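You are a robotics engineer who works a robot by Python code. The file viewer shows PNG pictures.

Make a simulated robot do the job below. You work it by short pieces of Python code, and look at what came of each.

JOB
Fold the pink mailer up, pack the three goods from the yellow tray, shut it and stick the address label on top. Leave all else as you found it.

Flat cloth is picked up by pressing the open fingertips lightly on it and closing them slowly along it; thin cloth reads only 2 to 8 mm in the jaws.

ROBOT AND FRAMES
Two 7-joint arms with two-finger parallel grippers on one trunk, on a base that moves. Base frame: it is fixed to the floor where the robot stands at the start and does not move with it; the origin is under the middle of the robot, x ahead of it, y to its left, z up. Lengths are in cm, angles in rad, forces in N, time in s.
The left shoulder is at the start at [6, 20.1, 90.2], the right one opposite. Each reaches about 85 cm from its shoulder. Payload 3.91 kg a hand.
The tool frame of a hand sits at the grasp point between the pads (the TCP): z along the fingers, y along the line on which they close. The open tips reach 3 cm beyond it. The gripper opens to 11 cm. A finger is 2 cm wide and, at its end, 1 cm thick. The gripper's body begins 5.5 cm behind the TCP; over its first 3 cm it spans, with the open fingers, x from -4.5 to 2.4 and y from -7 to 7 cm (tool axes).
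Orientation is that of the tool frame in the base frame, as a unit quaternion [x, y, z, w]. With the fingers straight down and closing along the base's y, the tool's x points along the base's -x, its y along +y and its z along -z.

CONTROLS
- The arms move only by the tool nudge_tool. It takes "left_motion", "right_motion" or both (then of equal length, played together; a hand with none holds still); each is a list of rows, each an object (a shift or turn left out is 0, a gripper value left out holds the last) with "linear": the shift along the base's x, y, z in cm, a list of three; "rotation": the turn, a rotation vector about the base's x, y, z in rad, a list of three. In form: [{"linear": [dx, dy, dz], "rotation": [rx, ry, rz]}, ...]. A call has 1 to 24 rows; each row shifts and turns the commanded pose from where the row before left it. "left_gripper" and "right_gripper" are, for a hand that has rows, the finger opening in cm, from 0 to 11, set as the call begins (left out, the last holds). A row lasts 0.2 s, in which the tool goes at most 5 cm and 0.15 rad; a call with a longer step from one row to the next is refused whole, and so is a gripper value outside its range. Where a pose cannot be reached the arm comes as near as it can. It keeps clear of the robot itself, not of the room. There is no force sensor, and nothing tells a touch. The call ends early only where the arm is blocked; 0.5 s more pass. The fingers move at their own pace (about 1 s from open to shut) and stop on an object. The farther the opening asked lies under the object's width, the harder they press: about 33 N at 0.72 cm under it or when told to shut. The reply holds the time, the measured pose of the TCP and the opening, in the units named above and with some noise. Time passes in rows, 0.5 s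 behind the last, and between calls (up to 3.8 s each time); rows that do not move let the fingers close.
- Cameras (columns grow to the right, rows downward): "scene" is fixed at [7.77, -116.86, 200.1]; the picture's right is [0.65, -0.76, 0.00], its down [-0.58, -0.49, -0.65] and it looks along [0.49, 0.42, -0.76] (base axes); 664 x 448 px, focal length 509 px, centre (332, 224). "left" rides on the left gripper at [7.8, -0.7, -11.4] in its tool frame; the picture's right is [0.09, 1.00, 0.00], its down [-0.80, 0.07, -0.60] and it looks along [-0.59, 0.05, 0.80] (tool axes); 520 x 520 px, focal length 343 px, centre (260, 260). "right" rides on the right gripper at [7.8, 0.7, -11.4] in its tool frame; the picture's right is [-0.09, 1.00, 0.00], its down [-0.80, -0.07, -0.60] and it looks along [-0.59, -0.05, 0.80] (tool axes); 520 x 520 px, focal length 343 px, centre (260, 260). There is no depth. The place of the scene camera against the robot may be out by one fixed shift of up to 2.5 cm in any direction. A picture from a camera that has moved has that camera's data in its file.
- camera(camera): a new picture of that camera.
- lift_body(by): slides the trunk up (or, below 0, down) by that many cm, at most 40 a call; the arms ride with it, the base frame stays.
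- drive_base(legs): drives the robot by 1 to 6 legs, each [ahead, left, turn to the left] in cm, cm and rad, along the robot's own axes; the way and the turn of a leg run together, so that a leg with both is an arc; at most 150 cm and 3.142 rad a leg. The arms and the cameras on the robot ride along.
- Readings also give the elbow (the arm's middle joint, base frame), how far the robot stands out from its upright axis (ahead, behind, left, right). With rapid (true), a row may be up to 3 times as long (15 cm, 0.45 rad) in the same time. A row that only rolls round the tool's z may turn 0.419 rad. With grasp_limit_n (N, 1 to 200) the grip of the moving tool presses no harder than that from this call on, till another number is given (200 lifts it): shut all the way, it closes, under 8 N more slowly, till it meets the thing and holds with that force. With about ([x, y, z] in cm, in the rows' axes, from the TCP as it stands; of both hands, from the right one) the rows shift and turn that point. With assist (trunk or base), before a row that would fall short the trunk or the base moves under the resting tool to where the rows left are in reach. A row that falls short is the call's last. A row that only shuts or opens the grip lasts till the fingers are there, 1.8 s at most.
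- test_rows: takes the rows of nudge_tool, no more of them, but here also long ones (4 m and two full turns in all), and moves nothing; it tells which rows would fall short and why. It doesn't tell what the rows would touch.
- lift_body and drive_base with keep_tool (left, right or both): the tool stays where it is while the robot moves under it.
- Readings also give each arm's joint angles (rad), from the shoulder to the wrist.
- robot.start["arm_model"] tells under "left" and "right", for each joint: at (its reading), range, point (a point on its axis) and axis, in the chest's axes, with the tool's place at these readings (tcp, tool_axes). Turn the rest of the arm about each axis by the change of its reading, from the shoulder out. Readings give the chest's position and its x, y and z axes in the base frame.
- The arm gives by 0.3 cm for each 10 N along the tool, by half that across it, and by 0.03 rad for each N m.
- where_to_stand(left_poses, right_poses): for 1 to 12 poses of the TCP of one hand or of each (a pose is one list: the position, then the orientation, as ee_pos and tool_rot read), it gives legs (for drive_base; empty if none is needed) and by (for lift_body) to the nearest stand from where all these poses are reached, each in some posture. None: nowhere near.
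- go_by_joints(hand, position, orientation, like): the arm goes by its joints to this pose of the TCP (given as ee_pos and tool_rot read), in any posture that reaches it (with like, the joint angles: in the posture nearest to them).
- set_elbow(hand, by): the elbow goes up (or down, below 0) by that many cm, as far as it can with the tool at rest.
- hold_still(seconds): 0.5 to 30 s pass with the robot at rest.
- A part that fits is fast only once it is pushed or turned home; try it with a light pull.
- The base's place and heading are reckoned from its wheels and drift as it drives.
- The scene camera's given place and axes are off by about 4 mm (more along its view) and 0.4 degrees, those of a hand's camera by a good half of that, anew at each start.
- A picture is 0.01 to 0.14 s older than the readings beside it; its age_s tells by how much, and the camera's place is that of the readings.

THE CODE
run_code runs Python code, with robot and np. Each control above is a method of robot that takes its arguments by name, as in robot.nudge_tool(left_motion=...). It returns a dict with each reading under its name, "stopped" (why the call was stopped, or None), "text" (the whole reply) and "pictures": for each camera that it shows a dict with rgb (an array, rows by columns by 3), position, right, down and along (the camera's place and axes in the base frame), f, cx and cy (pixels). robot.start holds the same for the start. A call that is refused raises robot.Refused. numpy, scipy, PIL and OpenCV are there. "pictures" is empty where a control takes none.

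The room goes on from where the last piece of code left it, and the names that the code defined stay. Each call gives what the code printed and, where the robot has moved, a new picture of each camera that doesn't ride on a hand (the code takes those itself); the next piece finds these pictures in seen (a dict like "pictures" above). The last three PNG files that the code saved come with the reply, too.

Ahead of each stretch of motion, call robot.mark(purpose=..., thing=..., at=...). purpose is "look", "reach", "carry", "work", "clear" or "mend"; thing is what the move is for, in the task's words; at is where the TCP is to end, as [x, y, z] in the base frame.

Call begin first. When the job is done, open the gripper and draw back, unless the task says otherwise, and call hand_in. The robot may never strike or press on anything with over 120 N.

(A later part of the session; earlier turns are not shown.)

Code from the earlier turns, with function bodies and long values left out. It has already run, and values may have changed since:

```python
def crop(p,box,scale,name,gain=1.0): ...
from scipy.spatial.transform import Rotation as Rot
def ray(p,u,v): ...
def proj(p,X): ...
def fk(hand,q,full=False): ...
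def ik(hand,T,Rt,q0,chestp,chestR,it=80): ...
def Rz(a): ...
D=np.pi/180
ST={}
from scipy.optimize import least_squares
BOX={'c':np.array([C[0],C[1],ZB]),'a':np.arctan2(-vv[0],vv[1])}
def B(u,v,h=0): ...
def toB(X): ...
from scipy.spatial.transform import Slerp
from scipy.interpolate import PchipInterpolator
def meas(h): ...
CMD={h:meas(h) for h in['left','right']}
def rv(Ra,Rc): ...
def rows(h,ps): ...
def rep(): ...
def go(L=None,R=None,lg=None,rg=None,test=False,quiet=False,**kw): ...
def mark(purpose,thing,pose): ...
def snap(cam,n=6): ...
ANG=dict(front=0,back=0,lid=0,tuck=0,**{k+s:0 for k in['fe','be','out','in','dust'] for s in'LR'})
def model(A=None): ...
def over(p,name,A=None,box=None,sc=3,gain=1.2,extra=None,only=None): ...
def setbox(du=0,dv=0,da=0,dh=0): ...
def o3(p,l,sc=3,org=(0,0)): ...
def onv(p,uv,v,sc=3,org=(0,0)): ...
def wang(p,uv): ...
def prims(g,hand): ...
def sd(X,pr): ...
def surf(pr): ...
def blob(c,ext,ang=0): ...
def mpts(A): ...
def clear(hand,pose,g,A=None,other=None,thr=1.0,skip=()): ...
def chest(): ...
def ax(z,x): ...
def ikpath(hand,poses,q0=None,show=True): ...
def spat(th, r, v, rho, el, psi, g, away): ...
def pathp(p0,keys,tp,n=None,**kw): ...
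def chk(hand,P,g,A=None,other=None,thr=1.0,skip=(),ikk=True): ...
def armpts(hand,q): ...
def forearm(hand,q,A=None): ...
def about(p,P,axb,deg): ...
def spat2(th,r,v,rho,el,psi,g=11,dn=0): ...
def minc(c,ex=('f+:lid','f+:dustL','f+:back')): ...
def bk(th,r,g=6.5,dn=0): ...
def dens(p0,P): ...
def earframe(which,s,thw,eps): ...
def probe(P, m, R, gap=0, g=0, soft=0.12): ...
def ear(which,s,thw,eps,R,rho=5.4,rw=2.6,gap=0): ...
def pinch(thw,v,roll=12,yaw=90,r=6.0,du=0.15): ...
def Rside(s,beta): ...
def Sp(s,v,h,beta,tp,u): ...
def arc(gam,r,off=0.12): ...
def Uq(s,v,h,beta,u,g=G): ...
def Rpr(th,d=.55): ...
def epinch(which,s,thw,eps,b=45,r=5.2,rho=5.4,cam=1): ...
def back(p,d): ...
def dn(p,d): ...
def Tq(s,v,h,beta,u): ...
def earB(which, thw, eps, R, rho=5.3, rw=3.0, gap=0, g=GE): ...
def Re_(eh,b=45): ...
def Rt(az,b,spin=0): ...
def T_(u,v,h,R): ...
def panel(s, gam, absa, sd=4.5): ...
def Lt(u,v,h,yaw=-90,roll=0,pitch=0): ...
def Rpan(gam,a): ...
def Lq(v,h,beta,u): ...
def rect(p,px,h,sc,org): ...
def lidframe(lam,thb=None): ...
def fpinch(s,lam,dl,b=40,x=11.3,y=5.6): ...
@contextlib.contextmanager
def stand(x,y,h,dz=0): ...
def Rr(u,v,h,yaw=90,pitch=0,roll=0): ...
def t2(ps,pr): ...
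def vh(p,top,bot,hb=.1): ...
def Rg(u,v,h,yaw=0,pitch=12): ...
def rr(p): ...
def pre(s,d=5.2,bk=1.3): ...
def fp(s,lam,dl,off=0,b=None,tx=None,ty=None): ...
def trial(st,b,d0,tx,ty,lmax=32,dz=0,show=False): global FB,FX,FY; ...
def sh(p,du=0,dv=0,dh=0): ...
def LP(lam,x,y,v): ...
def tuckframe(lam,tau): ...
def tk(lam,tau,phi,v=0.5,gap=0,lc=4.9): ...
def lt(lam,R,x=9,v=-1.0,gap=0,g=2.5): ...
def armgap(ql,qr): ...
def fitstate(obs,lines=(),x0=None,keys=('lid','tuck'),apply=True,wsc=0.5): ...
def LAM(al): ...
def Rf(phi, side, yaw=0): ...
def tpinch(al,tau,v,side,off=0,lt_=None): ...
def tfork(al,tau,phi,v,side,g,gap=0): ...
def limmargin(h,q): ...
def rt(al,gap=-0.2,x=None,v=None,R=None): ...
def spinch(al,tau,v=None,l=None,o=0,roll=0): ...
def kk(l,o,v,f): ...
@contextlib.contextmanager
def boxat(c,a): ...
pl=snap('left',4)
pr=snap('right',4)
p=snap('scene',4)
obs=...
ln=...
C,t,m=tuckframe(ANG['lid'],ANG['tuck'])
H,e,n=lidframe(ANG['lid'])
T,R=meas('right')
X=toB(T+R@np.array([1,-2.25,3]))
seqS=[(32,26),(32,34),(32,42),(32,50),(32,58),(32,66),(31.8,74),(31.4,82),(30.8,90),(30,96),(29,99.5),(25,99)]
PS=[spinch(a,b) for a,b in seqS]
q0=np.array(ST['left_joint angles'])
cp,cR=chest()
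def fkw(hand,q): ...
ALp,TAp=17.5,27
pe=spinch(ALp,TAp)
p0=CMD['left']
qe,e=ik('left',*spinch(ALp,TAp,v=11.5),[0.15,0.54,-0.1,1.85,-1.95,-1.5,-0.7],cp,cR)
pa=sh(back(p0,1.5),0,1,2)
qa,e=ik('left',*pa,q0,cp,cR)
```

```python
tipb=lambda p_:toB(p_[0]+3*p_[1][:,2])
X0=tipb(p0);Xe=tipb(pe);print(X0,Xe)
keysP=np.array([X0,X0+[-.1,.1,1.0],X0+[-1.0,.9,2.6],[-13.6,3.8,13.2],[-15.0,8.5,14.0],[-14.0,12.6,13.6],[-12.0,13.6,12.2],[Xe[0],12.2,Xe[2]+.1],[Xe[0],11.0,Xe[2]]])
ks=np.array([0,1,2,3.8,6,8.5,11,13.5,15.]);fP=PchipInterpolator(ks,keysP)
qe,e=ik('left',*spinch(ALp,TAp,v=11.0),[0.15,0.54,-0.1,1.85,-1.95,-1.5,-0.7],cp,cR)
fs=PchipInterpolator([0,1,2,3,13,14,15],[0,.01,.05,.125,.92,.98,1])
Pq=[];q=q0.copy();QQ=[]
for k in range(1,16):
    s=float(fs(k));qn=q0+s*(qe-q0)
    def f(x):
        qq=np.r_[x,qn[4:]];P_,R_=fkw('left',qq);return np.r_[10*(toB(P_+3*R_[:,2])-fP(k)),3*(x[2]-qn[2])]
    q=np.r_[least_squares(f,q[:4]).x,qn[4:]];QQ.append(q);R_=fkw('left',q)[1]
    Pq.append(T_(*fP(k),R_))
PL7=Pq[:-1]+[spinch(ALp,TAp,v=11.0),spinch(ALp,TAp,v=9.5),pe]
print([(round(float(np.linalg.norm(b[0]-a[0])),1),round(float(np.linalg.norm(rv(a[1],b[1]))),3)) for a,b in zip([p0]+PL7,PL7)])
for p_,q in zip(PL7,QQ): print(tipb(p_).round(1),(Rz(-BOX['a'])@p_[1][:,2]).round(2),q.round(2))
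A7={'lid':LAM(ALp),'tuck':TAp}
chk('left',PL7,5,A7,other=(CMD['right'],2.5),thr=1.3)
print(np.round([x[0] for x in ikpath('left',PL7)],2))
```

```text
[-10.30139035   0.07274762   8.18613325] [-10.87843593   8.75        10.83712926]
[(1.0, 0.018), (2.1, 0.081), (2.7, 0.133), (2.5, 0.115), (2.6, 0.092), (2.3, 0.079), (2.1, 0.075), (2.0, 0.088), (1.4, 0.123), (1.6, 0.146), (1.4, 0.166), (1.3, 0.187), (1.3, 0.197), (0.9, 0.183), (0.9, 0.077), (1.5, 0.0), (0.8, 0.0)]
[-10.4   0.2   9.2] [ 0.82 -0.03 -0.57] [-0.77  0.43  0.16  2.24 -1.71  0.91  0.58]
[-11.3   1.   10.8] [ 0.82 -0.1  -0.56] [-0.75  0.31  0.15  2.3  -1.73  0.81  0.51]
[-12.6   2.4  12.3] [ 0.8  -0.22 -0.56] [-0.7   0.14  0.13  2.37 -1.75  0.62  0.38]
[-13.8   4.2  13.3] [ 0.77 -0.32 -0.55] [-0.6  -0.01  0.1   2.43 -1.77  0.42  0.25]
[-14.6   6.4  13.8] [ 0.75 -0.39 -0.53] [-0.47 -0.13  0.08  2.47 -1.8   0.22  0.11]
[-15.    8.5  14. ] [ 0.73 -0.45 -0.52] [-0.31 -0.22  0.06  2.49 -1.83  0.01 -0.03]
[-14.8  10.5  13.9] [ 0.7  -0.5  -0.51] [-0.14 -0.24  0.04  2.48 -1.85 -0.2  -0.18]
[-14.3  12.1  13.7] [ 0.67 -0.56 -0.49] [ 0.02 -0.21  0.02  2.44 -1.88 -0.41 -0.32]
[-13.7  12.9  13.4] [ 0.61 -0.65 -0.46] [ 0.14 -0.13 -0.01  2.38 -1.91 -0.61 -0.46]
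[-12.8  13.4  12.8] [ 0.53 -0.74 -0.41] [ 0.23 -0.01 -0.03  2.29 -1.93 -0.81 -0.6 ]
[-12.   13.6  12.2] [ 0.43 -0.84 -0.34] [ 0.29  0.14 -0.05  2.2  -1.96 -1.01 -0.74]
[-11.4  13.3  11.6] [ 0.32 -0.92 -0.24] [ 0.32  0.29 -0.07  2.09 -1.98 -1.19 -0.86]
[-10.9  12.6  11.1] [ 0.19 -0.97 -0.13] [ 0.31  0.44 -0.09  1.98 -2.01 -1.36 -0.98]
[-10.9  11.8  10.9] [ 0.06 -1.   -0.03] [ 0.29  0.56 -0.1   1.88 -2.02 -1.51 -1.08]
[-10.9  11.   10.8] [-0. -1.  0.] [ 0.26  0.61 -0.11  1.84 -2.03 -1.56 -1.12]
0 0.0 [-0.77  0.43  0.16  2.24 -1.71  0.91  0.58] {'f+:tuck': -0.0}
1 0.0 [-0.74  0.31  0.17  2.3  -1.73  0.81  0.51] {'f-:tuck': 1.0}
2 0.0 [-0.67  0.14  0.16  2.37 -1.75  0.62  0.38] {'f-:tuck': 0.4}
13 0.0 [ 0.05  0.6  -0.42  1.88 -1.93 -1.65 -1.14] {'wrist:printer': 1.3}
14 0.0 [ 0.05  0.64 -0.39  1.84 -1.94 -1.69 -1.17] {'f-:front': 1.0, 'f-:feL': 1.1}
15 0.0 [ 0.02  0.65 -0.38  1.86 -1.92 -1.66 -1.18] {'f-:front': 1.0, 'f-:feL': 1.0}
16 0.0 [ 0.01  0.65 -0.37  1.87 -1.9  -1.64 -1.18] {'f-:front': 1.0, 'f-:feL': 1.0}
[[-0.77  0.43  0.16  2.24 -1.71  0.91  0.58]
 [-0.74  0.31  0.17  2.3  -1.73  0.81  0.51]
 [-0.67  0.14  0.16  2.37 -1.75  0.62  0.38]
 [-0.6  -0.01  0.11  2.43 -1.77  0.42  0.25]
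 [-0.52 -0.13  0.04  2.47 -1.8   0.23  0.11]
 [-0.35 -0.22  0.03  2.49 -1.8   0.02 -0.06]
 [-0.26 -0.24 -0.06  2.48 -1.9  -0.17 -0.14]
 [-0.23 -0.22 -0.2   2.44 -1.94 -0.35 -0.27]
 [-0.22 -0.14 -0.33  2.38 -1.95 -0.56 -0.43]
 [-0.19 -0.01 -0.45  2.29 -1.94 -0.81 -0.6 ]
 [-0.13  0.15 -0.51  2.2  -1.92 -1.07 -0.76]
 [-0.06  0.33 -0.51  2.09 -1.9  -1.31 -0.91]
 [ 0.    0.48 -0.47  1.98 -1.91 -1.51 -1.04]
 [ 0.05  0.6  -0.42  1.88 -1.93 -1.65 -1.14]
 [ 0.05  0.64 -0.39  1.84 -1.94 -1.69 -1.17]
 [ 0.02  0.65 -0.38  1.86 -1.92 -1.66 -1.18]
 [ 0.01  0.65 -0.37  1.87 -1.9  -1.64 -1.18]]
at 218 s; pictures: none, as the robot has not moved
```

```python
keysP=np.array([X0,X0+[-.05,.05,1.1],X0+[-.7,.6,2.1],[-12.4,3.0,10.8],[-13.0,6.3,11.0],[-13.0,9.2,11.1],[-12.3,10.1,11.05],[-11.3,9.7,10.9],Xe])
ks=np.array([0,.012,.05,.19,.37,.58,.76,.91,1.]);fP=PchipInterpolator(ks,keysP)
qe,e=ik('left',*pe,[0.15,0.54,-0.2,1.85,-1.95,-1.5,-0.7],cp,cR);print(qe.round(2))
Pf=[p0];q=q0.copy();S_=np.r_[np.linspace(.002,.05,13),np.linspace(.06,1,95)]
for s in S_:
    qn=q0+s*(qe-q0)
    def f(x):
        qq=np.r_[x,qn[4:]];P_,R_=fkw('left',qq);return np.r_[10*(toB(P_+3*R_[:,2])-fP(s)),3*(x[2]-qn[2])]
    q=np.r_[least_squares(f,q[:4]).x,qn[4:]];Pf.append(T_(*fP(s),fkw('left',q)[1]))
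Pf[-1]=pe
cost=np.r_[0,np.cumsum([max(np.linalg.norm(tipb(b)-tipb(a))/(1.15 if i<13 else 2.6),np.linalg.norm(rv(a[1],b[1]))/.14) for i,(a,b) in enumerate(zip(Pf,Pf[1:]))])];print(cost[-1])
def resamp(P,cost,ts):
    sl=Slerp(cost,Rot.from_matrix([x[1] for x in P]));A=np.array([x[0] for x in P])
    return [(np.array([np.interp(t,cost,A[:,i]) for i in range(3)]),sl(min(t,cost[-1])).as_matrix()) for t in ts]
n=int(np.ceil(cost[-1]+.4));w_=np.ones(n);w_[-1]=.6
PL7=resamp(Pf,cost,np.cumsum(w_)/w_.sum()*cost[-1])
print(len(PL7),[(round(float(np.linalg.norm(b[0]-a[0])),1),round(float(np.linalg.norm(rv(a[1],b[1]))),3)) for a,b in zip([p0]+PL7,PL7)])
for ta in(23,31): chk('left',PL7,5,{'lid':LAM(ALp),'tuck':ta},other=(CMD['right'],2.5),thr=1.0)
Q=ikpath('left',PL7)
for p_,(q,e) in zip(PL7,Q): print(tipb(p_).round(1),q.round(2),forearm('left',q)[2]['printer'])
ex=[spinch(24,45),spinch(30,65),spinch(31,85),spinch(29,99.5),spinch(25,99)]
print(robot.test_rows(left_motion=rows('left',PL7+ex))['text'])
```

```text
[ 0.18  0.62 -0.14  1.87 -1.98 -1.54 -1.14]
14.405452512862093
15 [(1.1, 0.022), (1.2, 0.058), (1.8, 0.128), (2.0, 0.138), (2.4, 0.138), (2.2, 0.138), (1.8, 0.138), (1.1, 0.138), (0.9, 0.138), (0.7, 0.138), (0.7, 0.138), (0.7, 0.138), (0.6, 0.138), (0.7, 0.138), (0.5, 0.083)]
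0 0.0 [-0.77  0.42  0.16  2.24 -1.71  0.9   0.58] {'f+:tuck': -0.0}
1 0.0 [-0.74  0.35  0.16  2.28 -1.72  0.83  0.52] {'f+:tuck': 0.8}
14 0.0 [ 0.07  0.63 -0.28  1.87 -1.93 -1.6  -1.17] {'f-:front': 1.0, 'f-:feL': 1.0}
0 0.0 [-0.77  0.42  0.16  2.24 -1.71  0.9   0.58] {'f+:tuck': 0.3}
1 0.0 [-0.74  0.35  0.16  2.28 -1.72  0.83  0.52] {'f-:tuck': 0.9}
2 0.0 [-0.67  0.23  0.15  2.34 -1.74  0.65  0.4 ] {'f-:tuck': 0.9}
14 0.0 [ 0.07  0.63 -0.28  1.87 -1.93 -1.6  -1.17] {'f-:front': 1.0, 'f-:feL': 1.0}
[-10.4   0.1   9.3] [-0.77  0.42  0.16  2.24 -1.71  0.9   0.58] 43.4
[-10.9   0.5  10.2] [-0.74  0.35  0.16  2.28 -1.72  0.83  0.52] 42.8
[-11.8   1.7  10.6] [-0.67  0.23  0.15  2.34 -1.74  0.65  0.4 ] 41.0
[-12.5   3.3  10.8] [-0.58  0.11  0.11  2.38 -1.77  0.42  0.24] 38.3
[-12.9   5.3  11. ] [-0.46  0.01  0.03  2.41 -1.81  0.16  0.07] 34.4
[-13.    7.2  11. ] [-0.38 -0.04 -0.1   2.41 -1.85 -0.11 -0.11] 30.5
[-13.    8.7  11.1] [-0.3  -0.04 -0.22  2.38 -1.86 -0.36 -0.32] 26.8
[-13.    9.5  11.1] [-0.24  0.01 -0.3   2.34 -1.87 -0.59 -0.48] 23.5
[-12.6   9.9  11.1] [-0.18  0.1  -0.36  2.28 -1.88 -0.81 -0.62] 20.2
[-12.3  10.1  11. ] [-0.12  0.2  -0.39  2.22 -1.88 -1.   -0.75] 17.2
[-11.9  10.   11. ] [-0.06  0.3  -0.39  2.15 -1.88 -1.17 -0.86] 14.4
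[-11.5   9.8  10.9] [-0.01  0.4  -0.37  2.08 -1.89 -1.32 -0.96] 12.1
[-11.2   9.6  10.9] [ 0.03  0.5  -0.35  2.   -1.9  -1.44 -1.05] 10.5
[-11.    9.1  10.9] [ 0.06  0.58 -0.31  1.92 -1.92 -1.55 -1.12] 9.7
[-10.9   8.8  10.8] [ 0.07  0.63 -0.28  1.87 -1.93 -1.6  -1.17] 9.6
every row is in reach
at 218 s; pictures: scene
```

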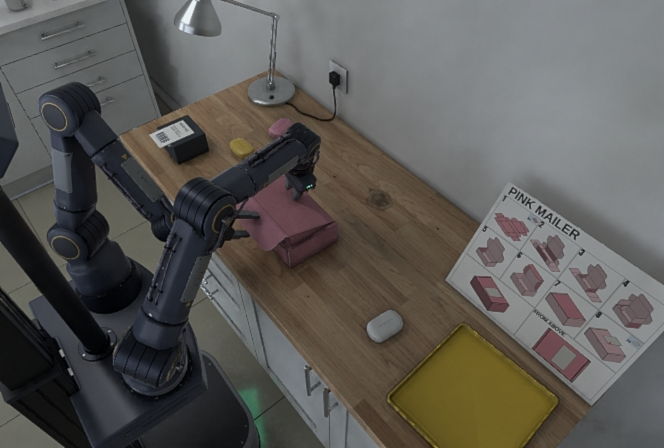

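```python
mark('mend','tuck flap of the pink mailer',PL7[-1])
go(PL7)
print({k:ST[k] for k in ST if 'allow' in k})
ANG.update(lid=LAM(ALp),tuck=TAp)
_=robot.camera(camera='left')
pl=snap('left',3);pr=snap('right',2);p=snap('scene',3)
over(pl,'l.png',ANG,box=(0,0,520,330),sc=2);over(pr,'r.png',ANG,box=(0,0,520,330),sc=2);over(p,'s.png',ANG,box=(220,155,350,285),sc=8,gain=1.7)
```

```text
t 221.8 chest [17.06, -35.46, 103.33]
left box [-11.09  11.64  10.88] err [-0.21 -0.11  0.04] [-0.001 -0.005 -0.003] g 5.02 q [ 0.1   0.62 -0.25  1.88 -1.95 -1.58 -1.17]
right box [ 3.46  1.6  12.38] err [-0.14  0.15  0.09] [-0.003 -0.     0.   ] g 2.55 q [-0.57  0.84 -0.36  1.06  0.2   1.29  0.29]
{"left joints allow a turn about the tool's z of": [1.92, -4.189], "right joints allow a turn about the tool's z of": [2.967, -3.665]}
at 222 s; pictures: scene, l.png, r.png, s.png
```

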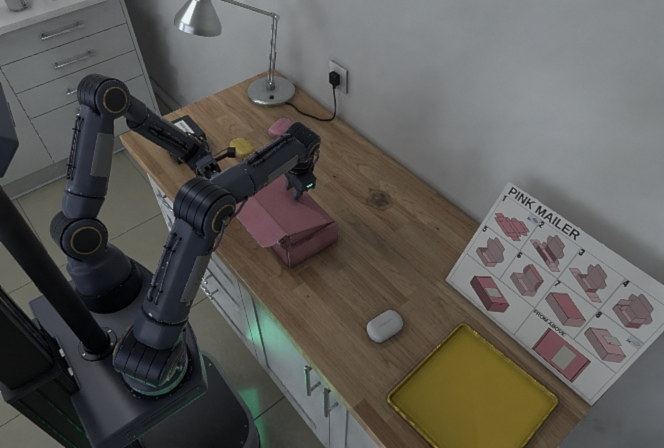

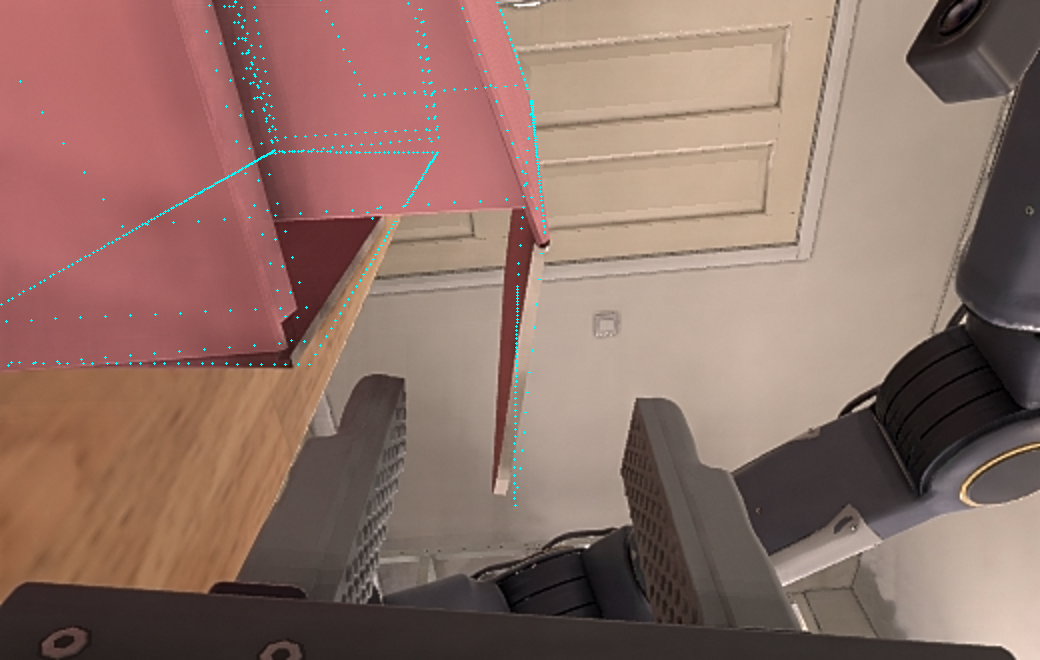

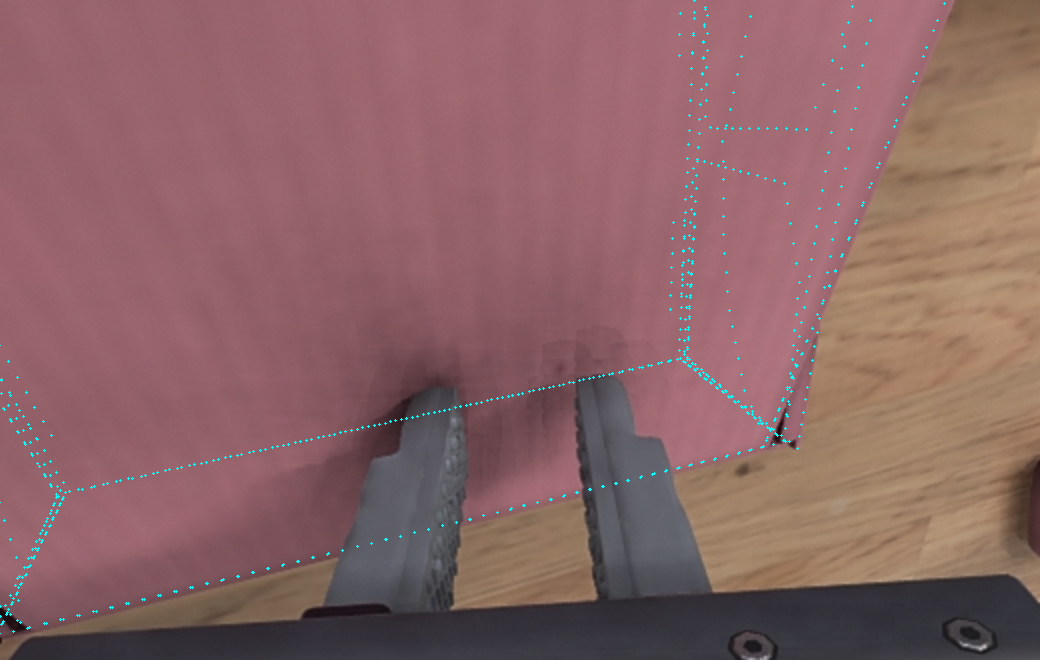

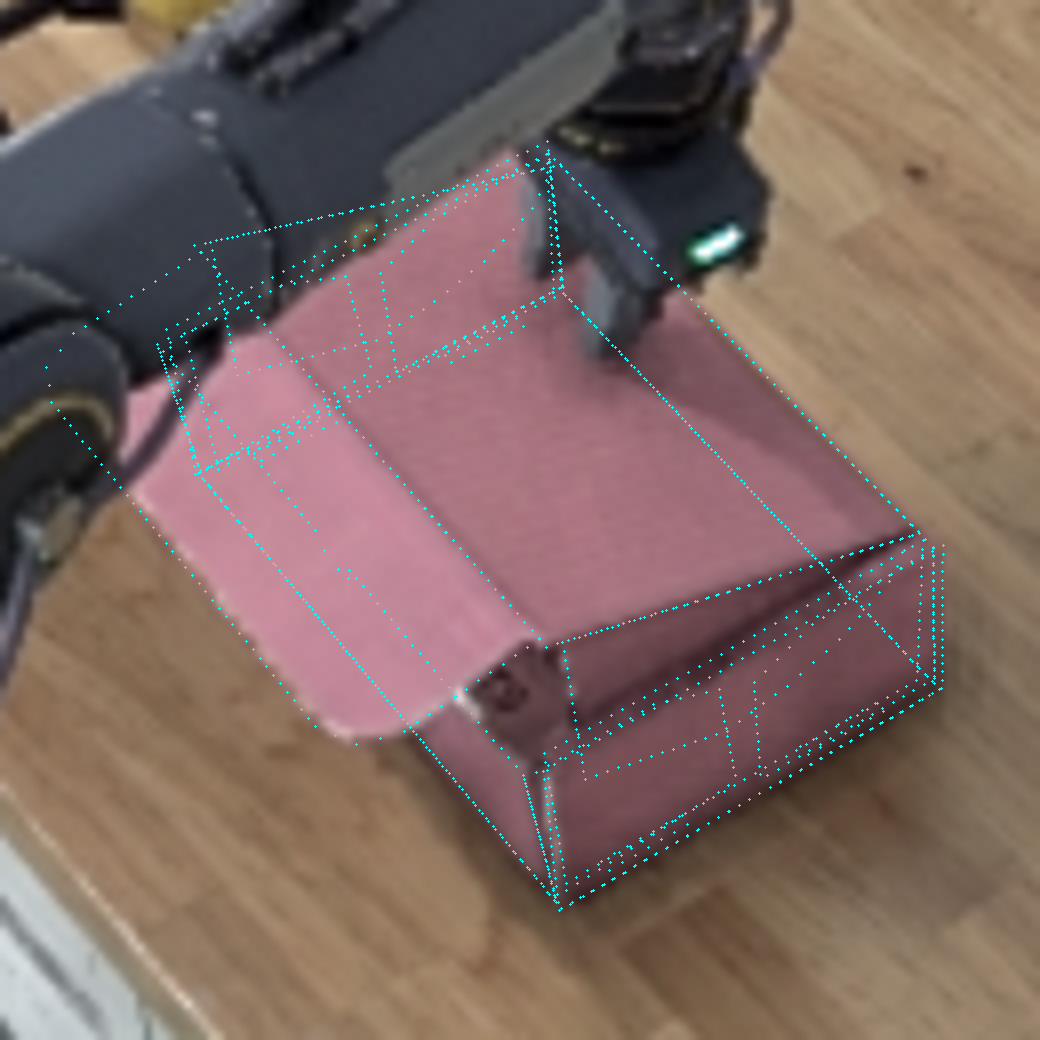

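```python
pl=snap('left',8)
crop(pl,(110,70,330,270),5,'l.png',1.25)
```

```text
at 222 s; pictures: l.png
```

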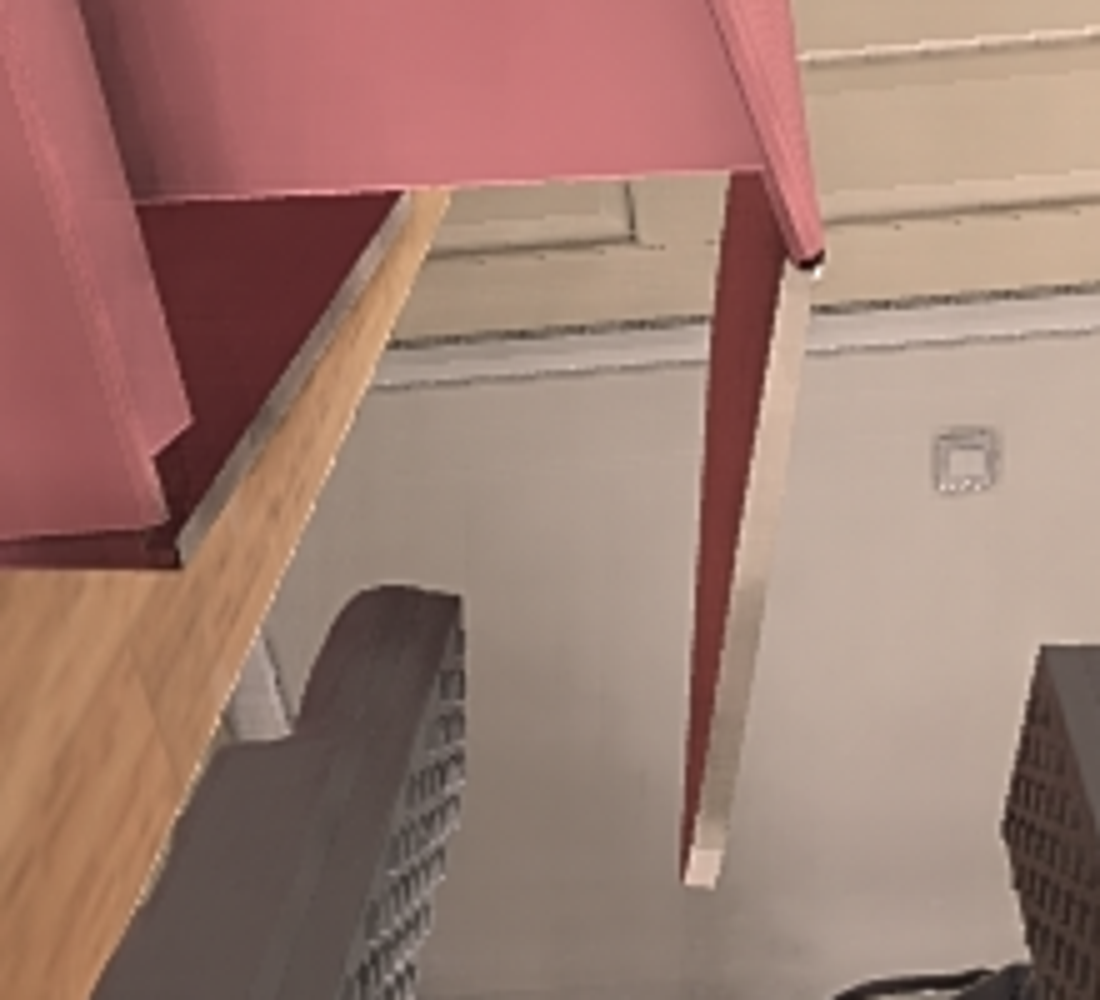

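```python
org=(110,70)
pts={'crease':((803,272),10.3),'lidcorner':((808,258),10.75),'tuck5':((748,600),10.3),'tucktip':((701,884),9.2),'tuck6.4':((708,848),9.7),
'flap_root':((762,171),10.82),'flap_mid':((450,185),10.9),'flap_low':((136,205),10.95),
'front_top_in':((178,540),11.45),'front_top_out':((183,567),11.45),'front_low':((0,568),11.45),'side_out_corner':((168,520),11.87),'side_in_corner':((192,422),10.95),'side_in_back':((78,0),10.95),'lid_back':((706,0),10.82)}
Z={k:onv(pl,uv,v,5,org) for k,(uv,v) in pts.items()}
for k,X in Z.items(): print(k,X.round(2))
T,R=meas('left');print('tip',toB(T+3*R[:,2]).round(2),'cmd',tipb(CMD['left']).round(2))
for k,c in {'lower pad tip +x':(1,-2.5,3),'upper pad tip +x':(1,2.5,3),'upper pad tip -x':(-1,2.5,3),'lower outer tip':(1,-3.5,3),'lower outer step':(1,-3.5,.7),'lower step':(1,-4,.7)}.items(): print(k,((proj(pl,T+R@np.array(c))-org)*5).round(0))
C=Z['crease'];t=Z['tuck6.4']-C;print('len',np.hypot(t[0],t[2]),'psi',np.degrees(np.arctan2(t[2],t[0]))%360)
H=lidframe(0)[0];e=C-H;print('lid len',np.hypot(e[0],e[2]),'ang',np.degrees(np.arctan2(e[2],e[0])))
e=np.array([e[0],0,e[2]])/np.hypot(e[0],e[2]);n=np.array([-e[2],0,e[0]])
for k in['flap_root','flap_mid','flap_low']: print(k,round((Z[k]-C)@e,2),round((Z[k]-C)@n,2))
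```

```text
crease [-6.95 10.3  11.59]
lidcorner [-6.74 10.75 11.63]
tuck5 [-9.43 10.3  10.99]
tucktip [-12.88   9.2   10.24]
tuck6.4 [-12.15   9.7   10.39]
flap_root [-6.15 10.82 11.36]
flap_mid [-6.05 10.9   9.3 ]
flap_low [-5.99 10.95  7.22]
front_top_in [-8.11 11.45  7.04]
front_top_out [-8.31 11.45  7.02]
front_low [-8.21 11.45  5.7 ]
side_out_corner [-7.79 11.87  7.18]
side_in_corner [-7.44 10.95  7.19]
side_in_back [-4.79 10.95  7.22]
lid_back [-5.13 10.82 11.09]
tip [-11.1    8.64  10.88] cmd [-10.88   8.75  10.84]
lower pad tip +x [483. 566.]
upper pad tip +x [1037.  613.]
upper pad tip -x [998. 801.]
lower outer tip [370. 557.]
lower outer step [317. 677.]
lower step [252. 672.]
len 5.331157357924967 psi 192.99739442988468
lid len 15.205995574162909 ang 162.7942107515841
flap_root -0.83 -0.02
flap_mid -1.54 1.91
flap_low -2.21 3.88
at 222 s; pictures: none, as the robot has not moved
```

```python
Cc=np.array([-6.83,0,11.6])
for v in(10.3,9.7,9.2,8.8,8.3):
    X=onv(pl,(701,886),v,5,org);X2=onv(pl,(708,848),v,5,org);print(v,round(np.hypot(*(X-Cc)[[0,2]]),2),round(np.hypot(*(X2-Cc)[[0,2]]),2))
t=np.array([np.cos(193*D),0,np.sin(193*D)]);m=np.array([t[2],0,-t[0]])
for k,uv,v in[('low+x',(462,598),8.64),('up+x',(1042,648),8.64),('up-x',(1003,825),8.64),('low outer tip',(350,595),8.8),('low outer step',(293,735),10.94),('low step',(222,745),10.94),('low pad at step',(410,755),10.94)]:
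    X=onv(pl,uv,v,5,org);print(k,X.round(2),round((X-Cc)@t,2),round((X-Cc)@m,2))
M=model({'lid':LAM(17.6),'tuck':30.5})
for X in M['tuck'][4:]: print(X.round(2),((proj(pl,B(*X))-org)*5).round(0))
p=snap('scene',8);over(p,'s.png',{'lid':LAM(17.6),'tuck':30.5},box=(245,215,305,275),sc=16,gain=1.7,only=['tuck'])
```

```text
10.3 5.47 5.06
9.7 5.88 5.45
9.2 6.22 5.78
8.8 6.5 6.04
8.3 6.84 6.36
low+x [-9.97  8.64  8.35] 3.8 -2.46
up+x [-10.9    8.64  13.57] 3.52 2.84
up-x [-12.8    8.64  13.22] 5.45 2.92
low outer tip [-9.79  8.8   7.39] 3.83 -3.44
low outer step [-10.    10.94   7.29] 4.06 -3.48
low step [-10.04  10.94   6.7 ] 4.23 -4.05
low pad at step [-10.26  10.94   8.19] 4.11 -2.55
[-13.4    8.3   10.13] [698. 877.]
[-12.82   9.7   10.26] [701. 908.]
[-11.45  10.3   10.57] [720. 818.]
[-6.58 10.3  11.69] [814. 216.]
at 222 s; pictures: s.png
```

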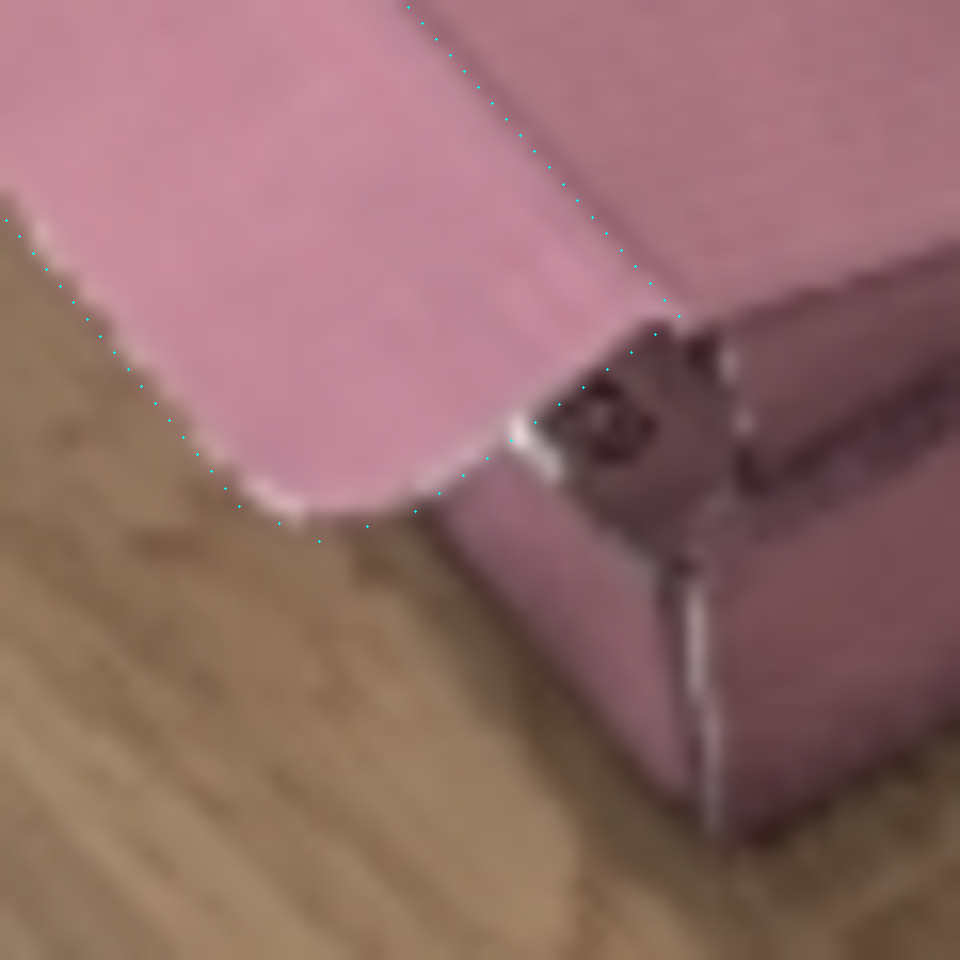

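```python
setbox(0.23,0,0);ANG.update(back=91.6,front=85.8,tuck=30.9);ANG['lid']=LAM(17.9)
LS,VS=4.35,8.75
pp=spinch(17.9,30.9);print('shift',((pp[0]-CMD['left'][0])@Rz(BOX['a'])).round(2))
H,e,n=lidframe(ANG['lid']);T,R=CMD['right'];X=toB(T+R@np.array([1,-2.25,3]));print('cmd right x',(X-H)@e,'off',-(X-H)@n,X)
al_=[19,21.5,24.3,26.8,28.6,29.6,29.8,29.4,28.8];ps_=[198.5,206.5,214.5,222.5,230.5,238.5,245.5,250,252.2];rl=[.3,.7,1.1,1.5,1.8,2.1,2.3,2.4,2.4]
xs=[5.8,7.2,8.5,9,9,9,9,9,9];vs=[.4,1.5,2.5,3,3,3,3,3,3];gs=[.25,.35,.25,.05,-.03,-.05,-.08,-.08,-.08]
XR,VR=9,3
FL=[spinch(a,s-180+a,roll=r) for a,s,r in zip(al_,ps_,rl)];FR=[rt(a,g,x,v) for a,x,v,g in zip(al_,xs,vs,gs)]
print([(round(float(np.linalg.norm(b[0]-a[0])),1),round(float(np.linalg.norm(rv(a[1],b[1]))),3)) for a,b in zip([pp]+FL,FL)])
for a,s,l_,r_ in zip(al_,ps_,FL,FR):
    A={'lid':LAM(a),'tuck':s-180+a};print(a,round(s-180+a,1),clear('left',l_,.2,A,other=(r_,2.5),thr=1.2,skip=('tuck',)),clear('right',r_,2.5,A,thr=.5))
print(ikpath('left',FL)[-1],ikpath('right',FR)[-1])
Ls=[pp]*4+FL;Rs=[CMD['right']]*4+FR
print(robot.test_rows(left_motion=rows('left',Ls),right_motion=rows('right',Rs))['text'])
```

```text
shift [ 0.19 -0.   -0.16]
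cmd right x 5.369019729166778 off 0.051705860222160886 [2.35572721 0.12206137 8.78659958]
[(0.2, 0.101), (0.5, 0.147), (0.6, 0.147), (0.7, 0.147), (0.7, 0.145), (0.6, 0.145), (0.5, 0.126), (0.3, 0.08), (0.2, 0.038)]
19 37.5 {} {'f-:lid': 0.3}
21.5 48.0 {} {'f-:lid': 0.4}
24.3 58.8 {} {'f-:lid': 0.3}
26.8 69.3 {} {'f-:lid': 0.2}
28.6 79.1 {'f-:dustL': 0.9} {'f-:lid': 0.1}
29.6 88.1 {'f-:dustL': 0.4} {'f-:lid': 0.1}
29.8 95.3 {'f-:dustL': 0.2} {'f-:lid': 0.1}
29.4 99.4 {'f-:dustL': 0.1} {'f-:lid': 0.1}
28.8 101.0 {'f+:dustL': 1.1, 'f-:dustL': -0.0} {'f-:lid': 0.1}
(array([ 0.17144727,  0.71228849, -0.12670927,  1.7203864 , -1.957967  ,
       -1.54303672, -2.21140676]), np.float64(0.0023621582223972847)) (array([-0.65555853,  0.79723501, -0.36059503,  1.08632227,  0.1934114 ,
        1.31500668,  0.37153136]), np.float64(0.000604802245248519))
every row is in reach
at 222 s; pictures: scene
```

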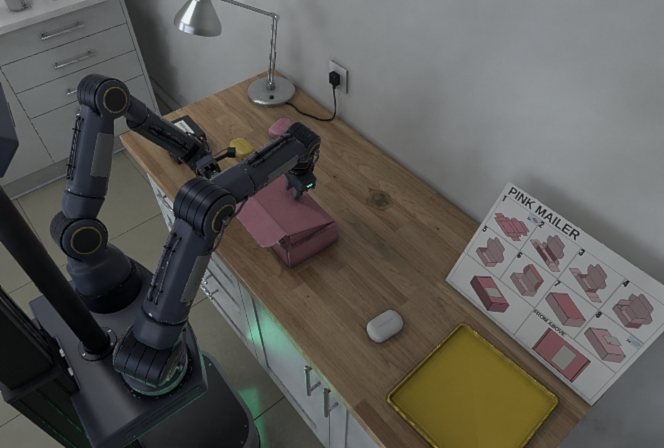

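```python
mark('work','tuck flap of the pink mailer',FL[-1])
go(Ls,Rs,lg=0)
ANG.update(lid=LAM(28.8),tuck=101)
_=robot.camera(camera='left')
pl=snap('left',5);pr=snap('right',2);p=snap('scene',3)
over(pl,'l.png',ANG,box=(130,40,390,330),sc=4);over(pr,'r.png',ANG,box=(0,0,520,330),sc=2);over(p,'s.png',ANG,box=(220,155,350,285),sc=8,gain=1.7)
```

```text
t 225.3 chest [17.08, -35.44, 103.33]
left box [-6.99 11.84 10.16] err [-0.09  0.09  0.06] [0.007 0.01  0.005] g 0.18 q [ 0.18  0.7  -0.11  1.73 -1.97 -1.53 -2.2 ]
right box [ 0.51  4.33 15.1 ] err [-0.09  0.01  0.14] [-0.002 -0.002  0.   ] g 2.54 q [-0.66  0.79 -0.36  1.09  0.19  1.31  0.38]
at 225 s; pictures: scene, l.png, r.png, s.png
```

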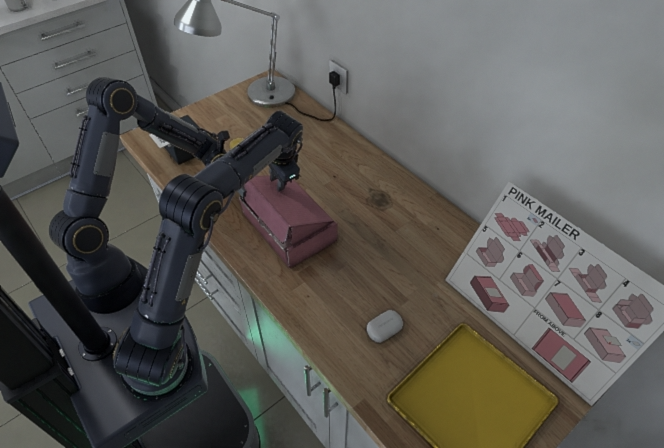

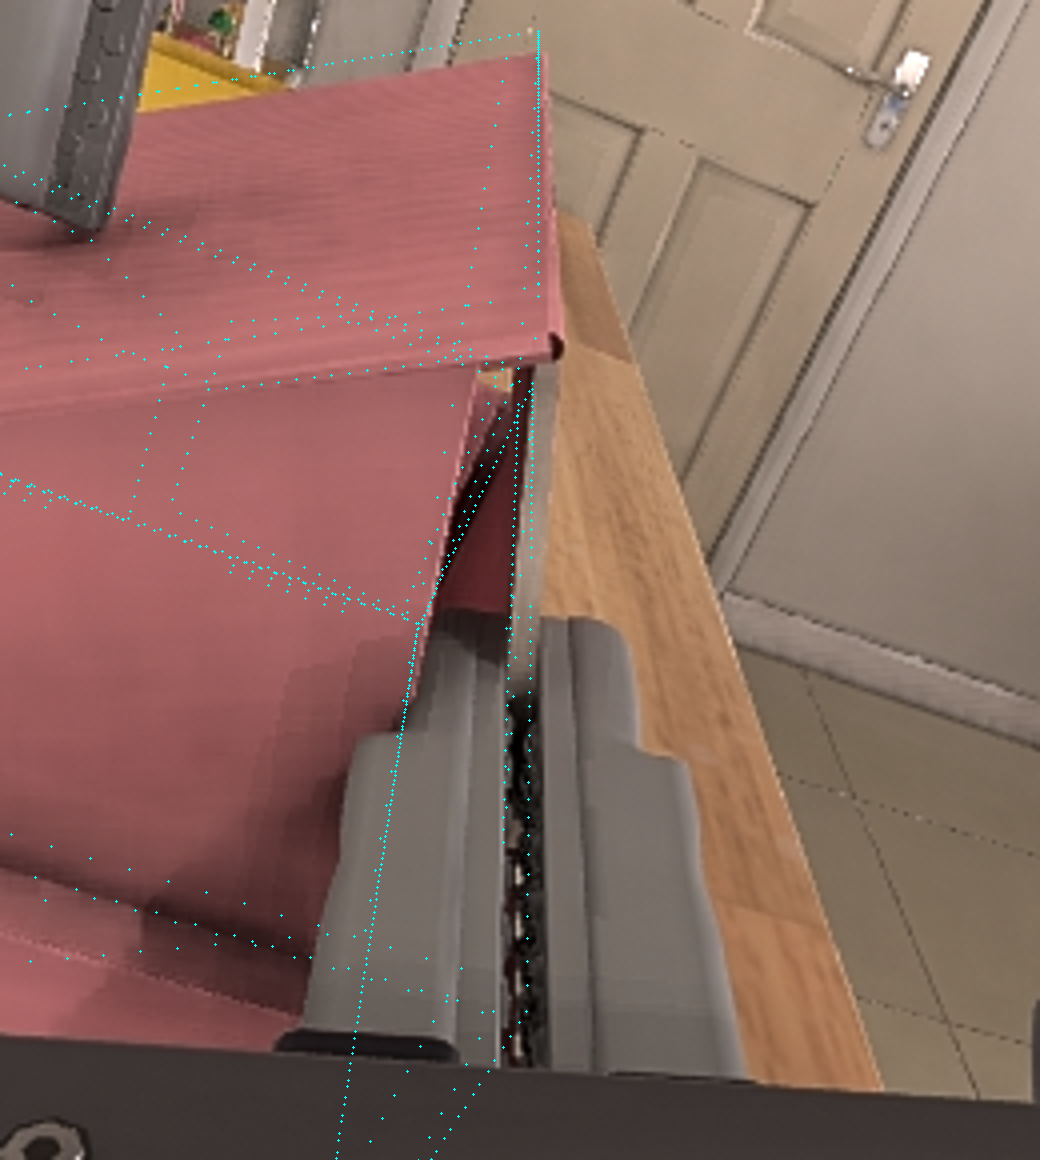

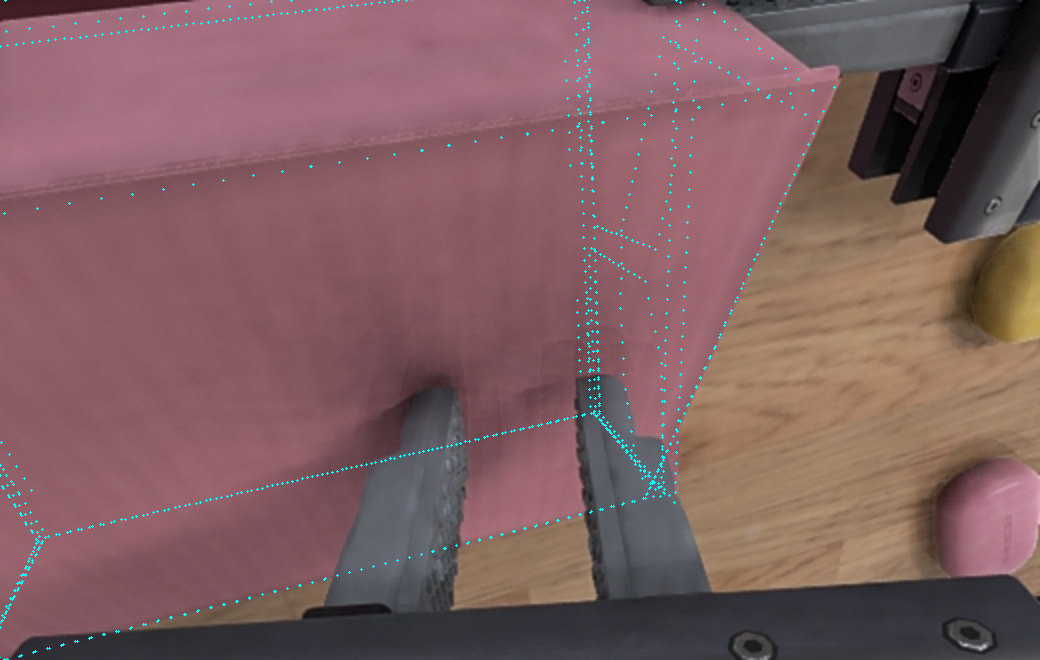

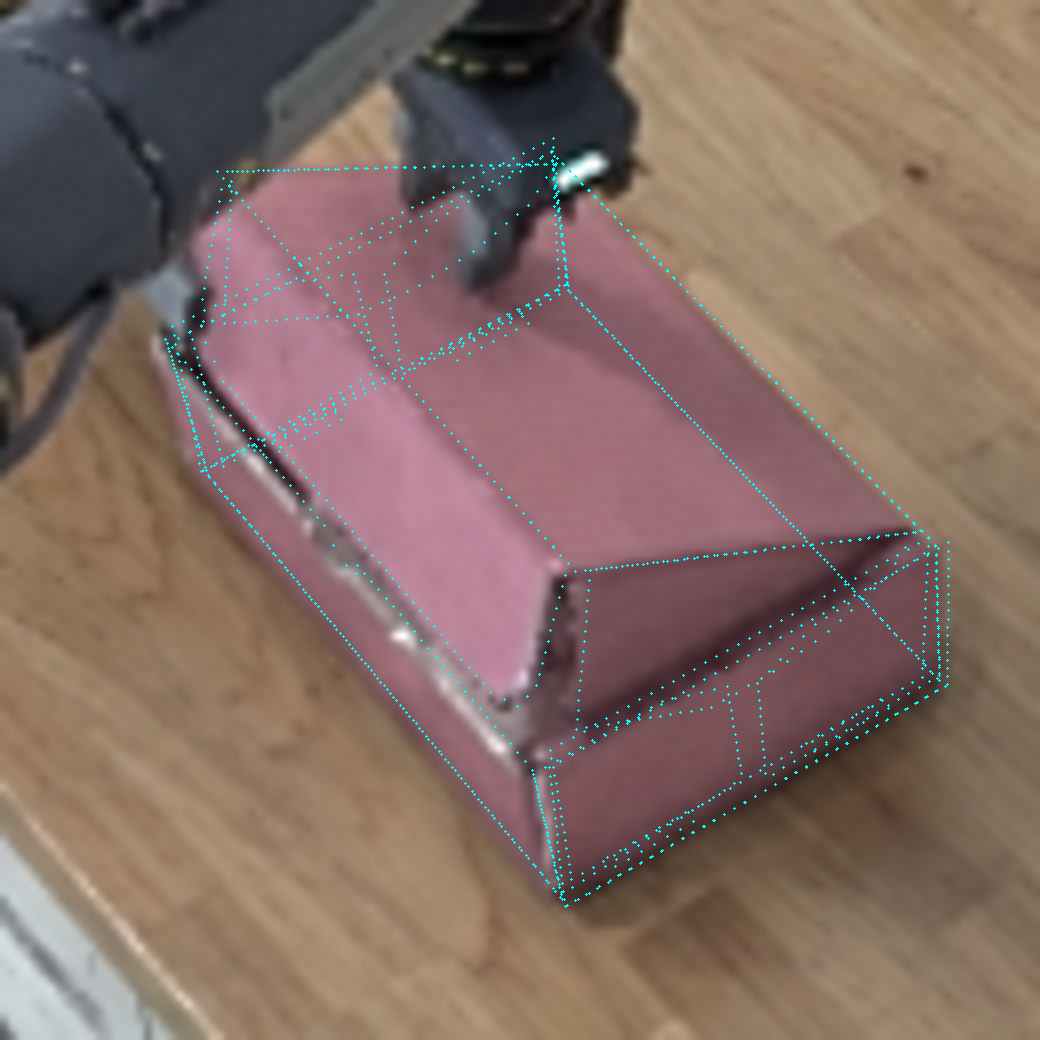

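```python
pl=snap('left',8);pr=snap('right',8);p=snap('scene',10)
crop(pl,(215,110,305,230),10,'l.png',1.6);crop(pr,(0,0,440,120),3,'r.png',1.5);crop(p,(232,188,302,268),14,'s.png',1.8)
print(toB(pr['position']),toB(pl['position']),toB(p['position']))
```

```text
[-7.11458112  2.09390988 25.86790597] [-4.45280074 22.99377543 17.16211832] [-44.33783214 -80.36967579 108.20334454]
at 225 s; pictures: l.png, r.png, s.png
```

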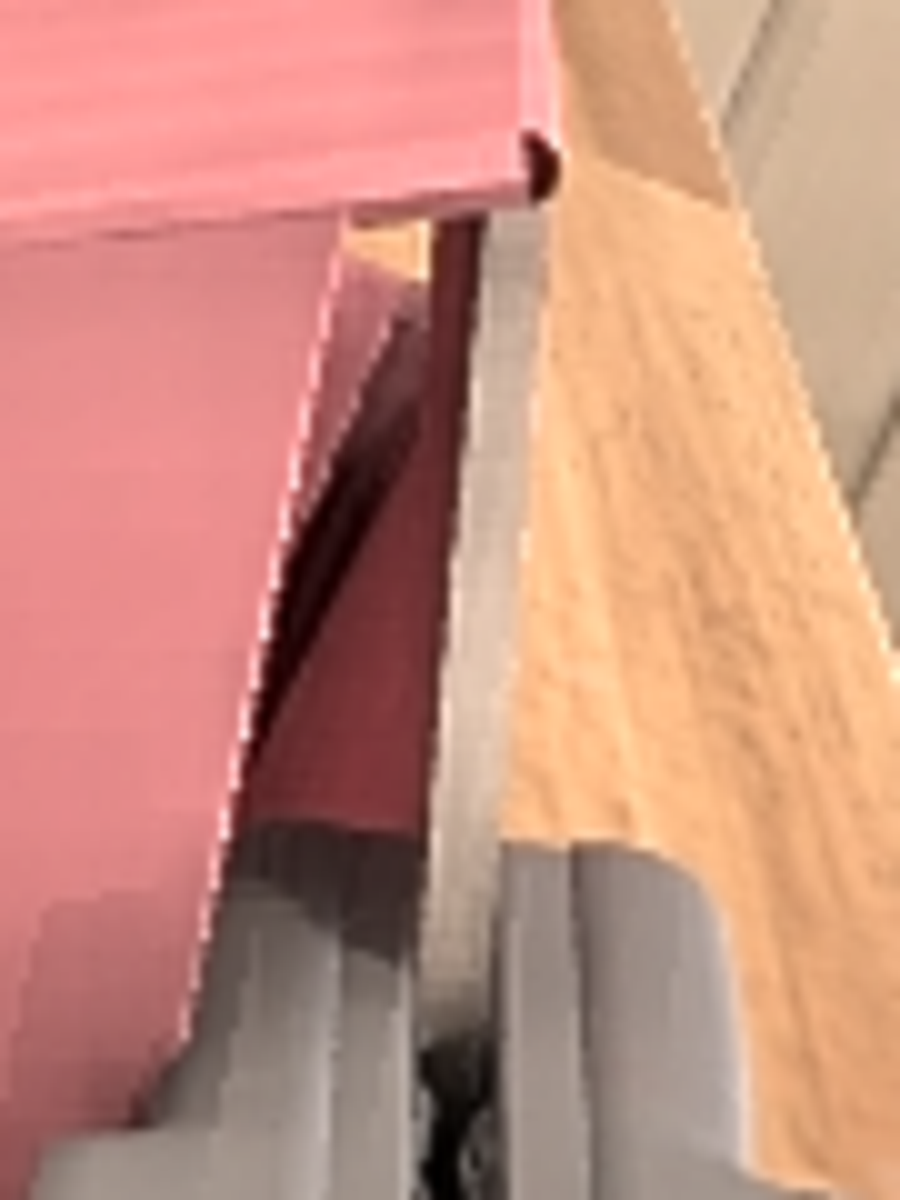

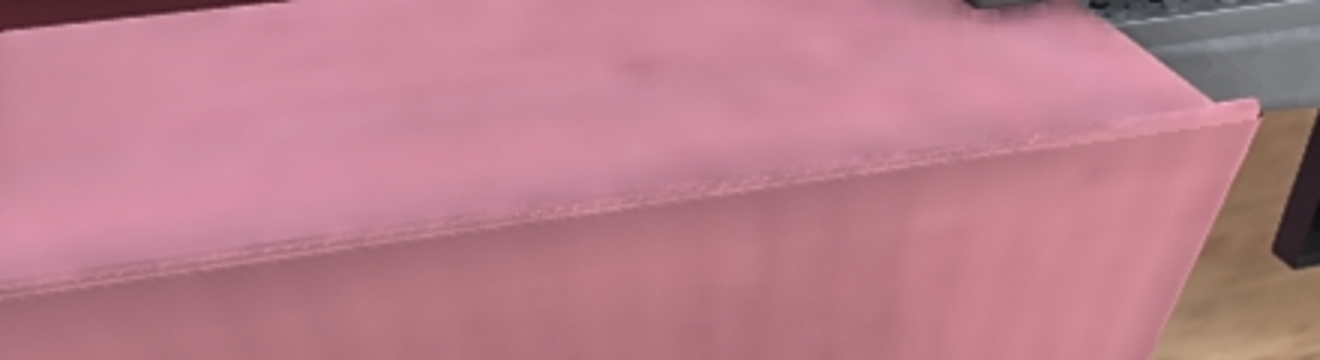

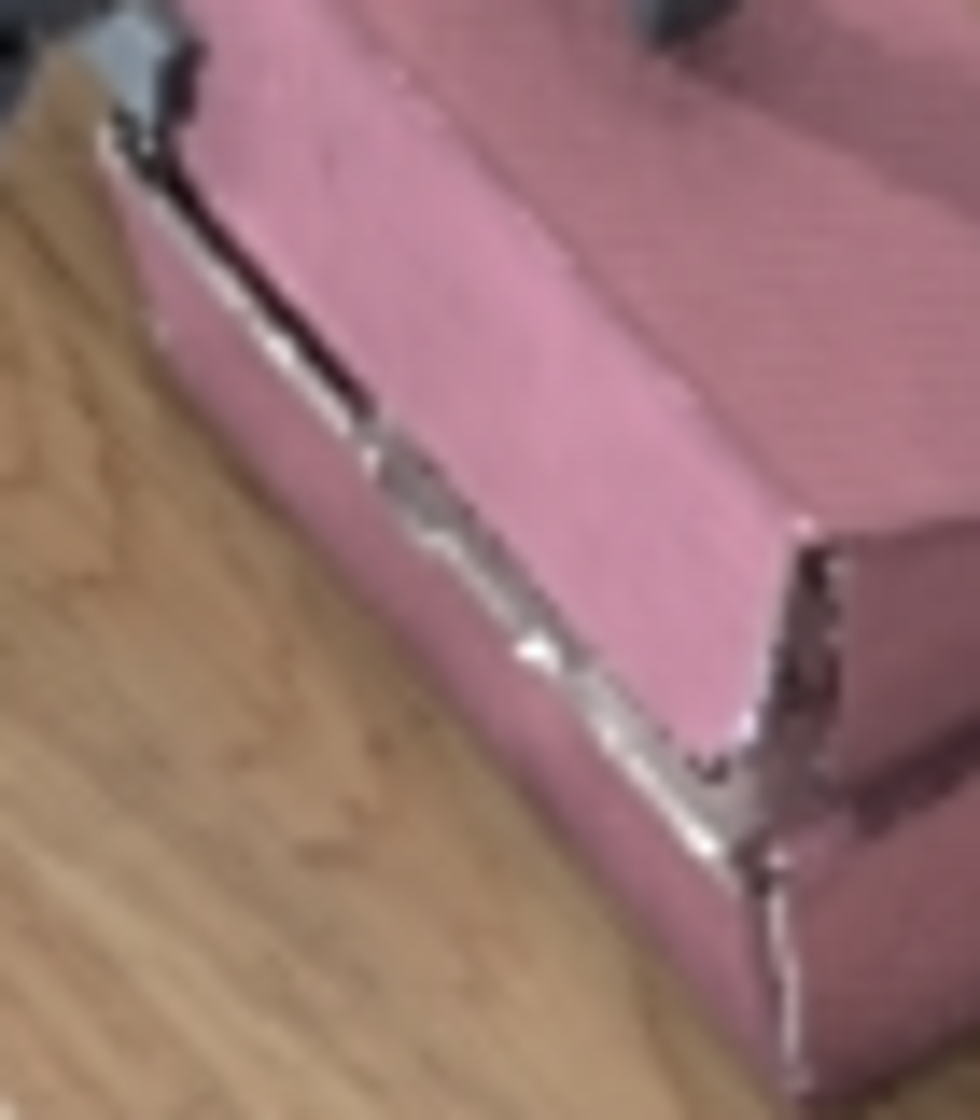

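```python
def onh(p,uv,h):
    o,d=ray(p,*uv);o=toB(o);d=d@Rz(BOX['a']);return o+d*(h-o[2])/d[2]
print('tip ray',onh(pr,(0,31/3),7.07).round(2),onh(pr,(295/3,0),7.07).round(2),'picture top',onh(pr,(0,0),7.07).round(2))
steps=[(27.6,101,2.4),(25.6,101,2.4),(23.8,100.3,2.0),(23.2,98.7,0.8)]
IL=[spinch(a,b,roll=r) for a,b,r in steps];IR=[rt(a,-0.1) for a,b,r in steps]
T,R=IL[-1];print('inner low corner',toB(T+R@np.array([-.95,-1.6,.5])).round(2))
assert onh(pr,(0,31/3),7.07)[0]-onh(pr,(0,0),7.07)[0]>0.25
mark('work','tuck flap of the pink mailer',IL[-1])
go(IL,IR)
ANG.update(lid=LAM(23.2),tuck=98.7)
_=robot.camera(camera='left')
pl=snap('left',5);pr=snap('right',5);p=snap('scene',8)
over(pl,'l.png',ANG,box=(130,40,390,330),sc=4);crop(pr,(0,0,520,200),2,'r.png',1.4);crop(p,(232,188,302,268),14,'s.png',1.8)
```

```text
tip ray [-7.9  -3.11  7.07] [-7.89  0.62  7.07] picture top [-8.21 -2.95  7.07]
inner low corner [-5.96 11.25  7.42]
t 226.4 chest [17.06, -35.44, 103.33]
left box [-7.37 11.63  8.81] err [-0.08 -0.12  0.08] [ 0.004 -0.001  0.003] g 0.18 q [ 0.2   0.73 -0.11  1.74 -1.97 -1.52 -2.28]
right box [ 0.11  4.25 14.26] err [-0.09 -0.07  0.1 ] [-0.004 -0.002  0.   ] g 2.55 q [-0.66  0.79 -0.36  1.13  0.18  1.28  0.37]
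at 226 s; pictures: scene, l.png, r.png, s.png
```

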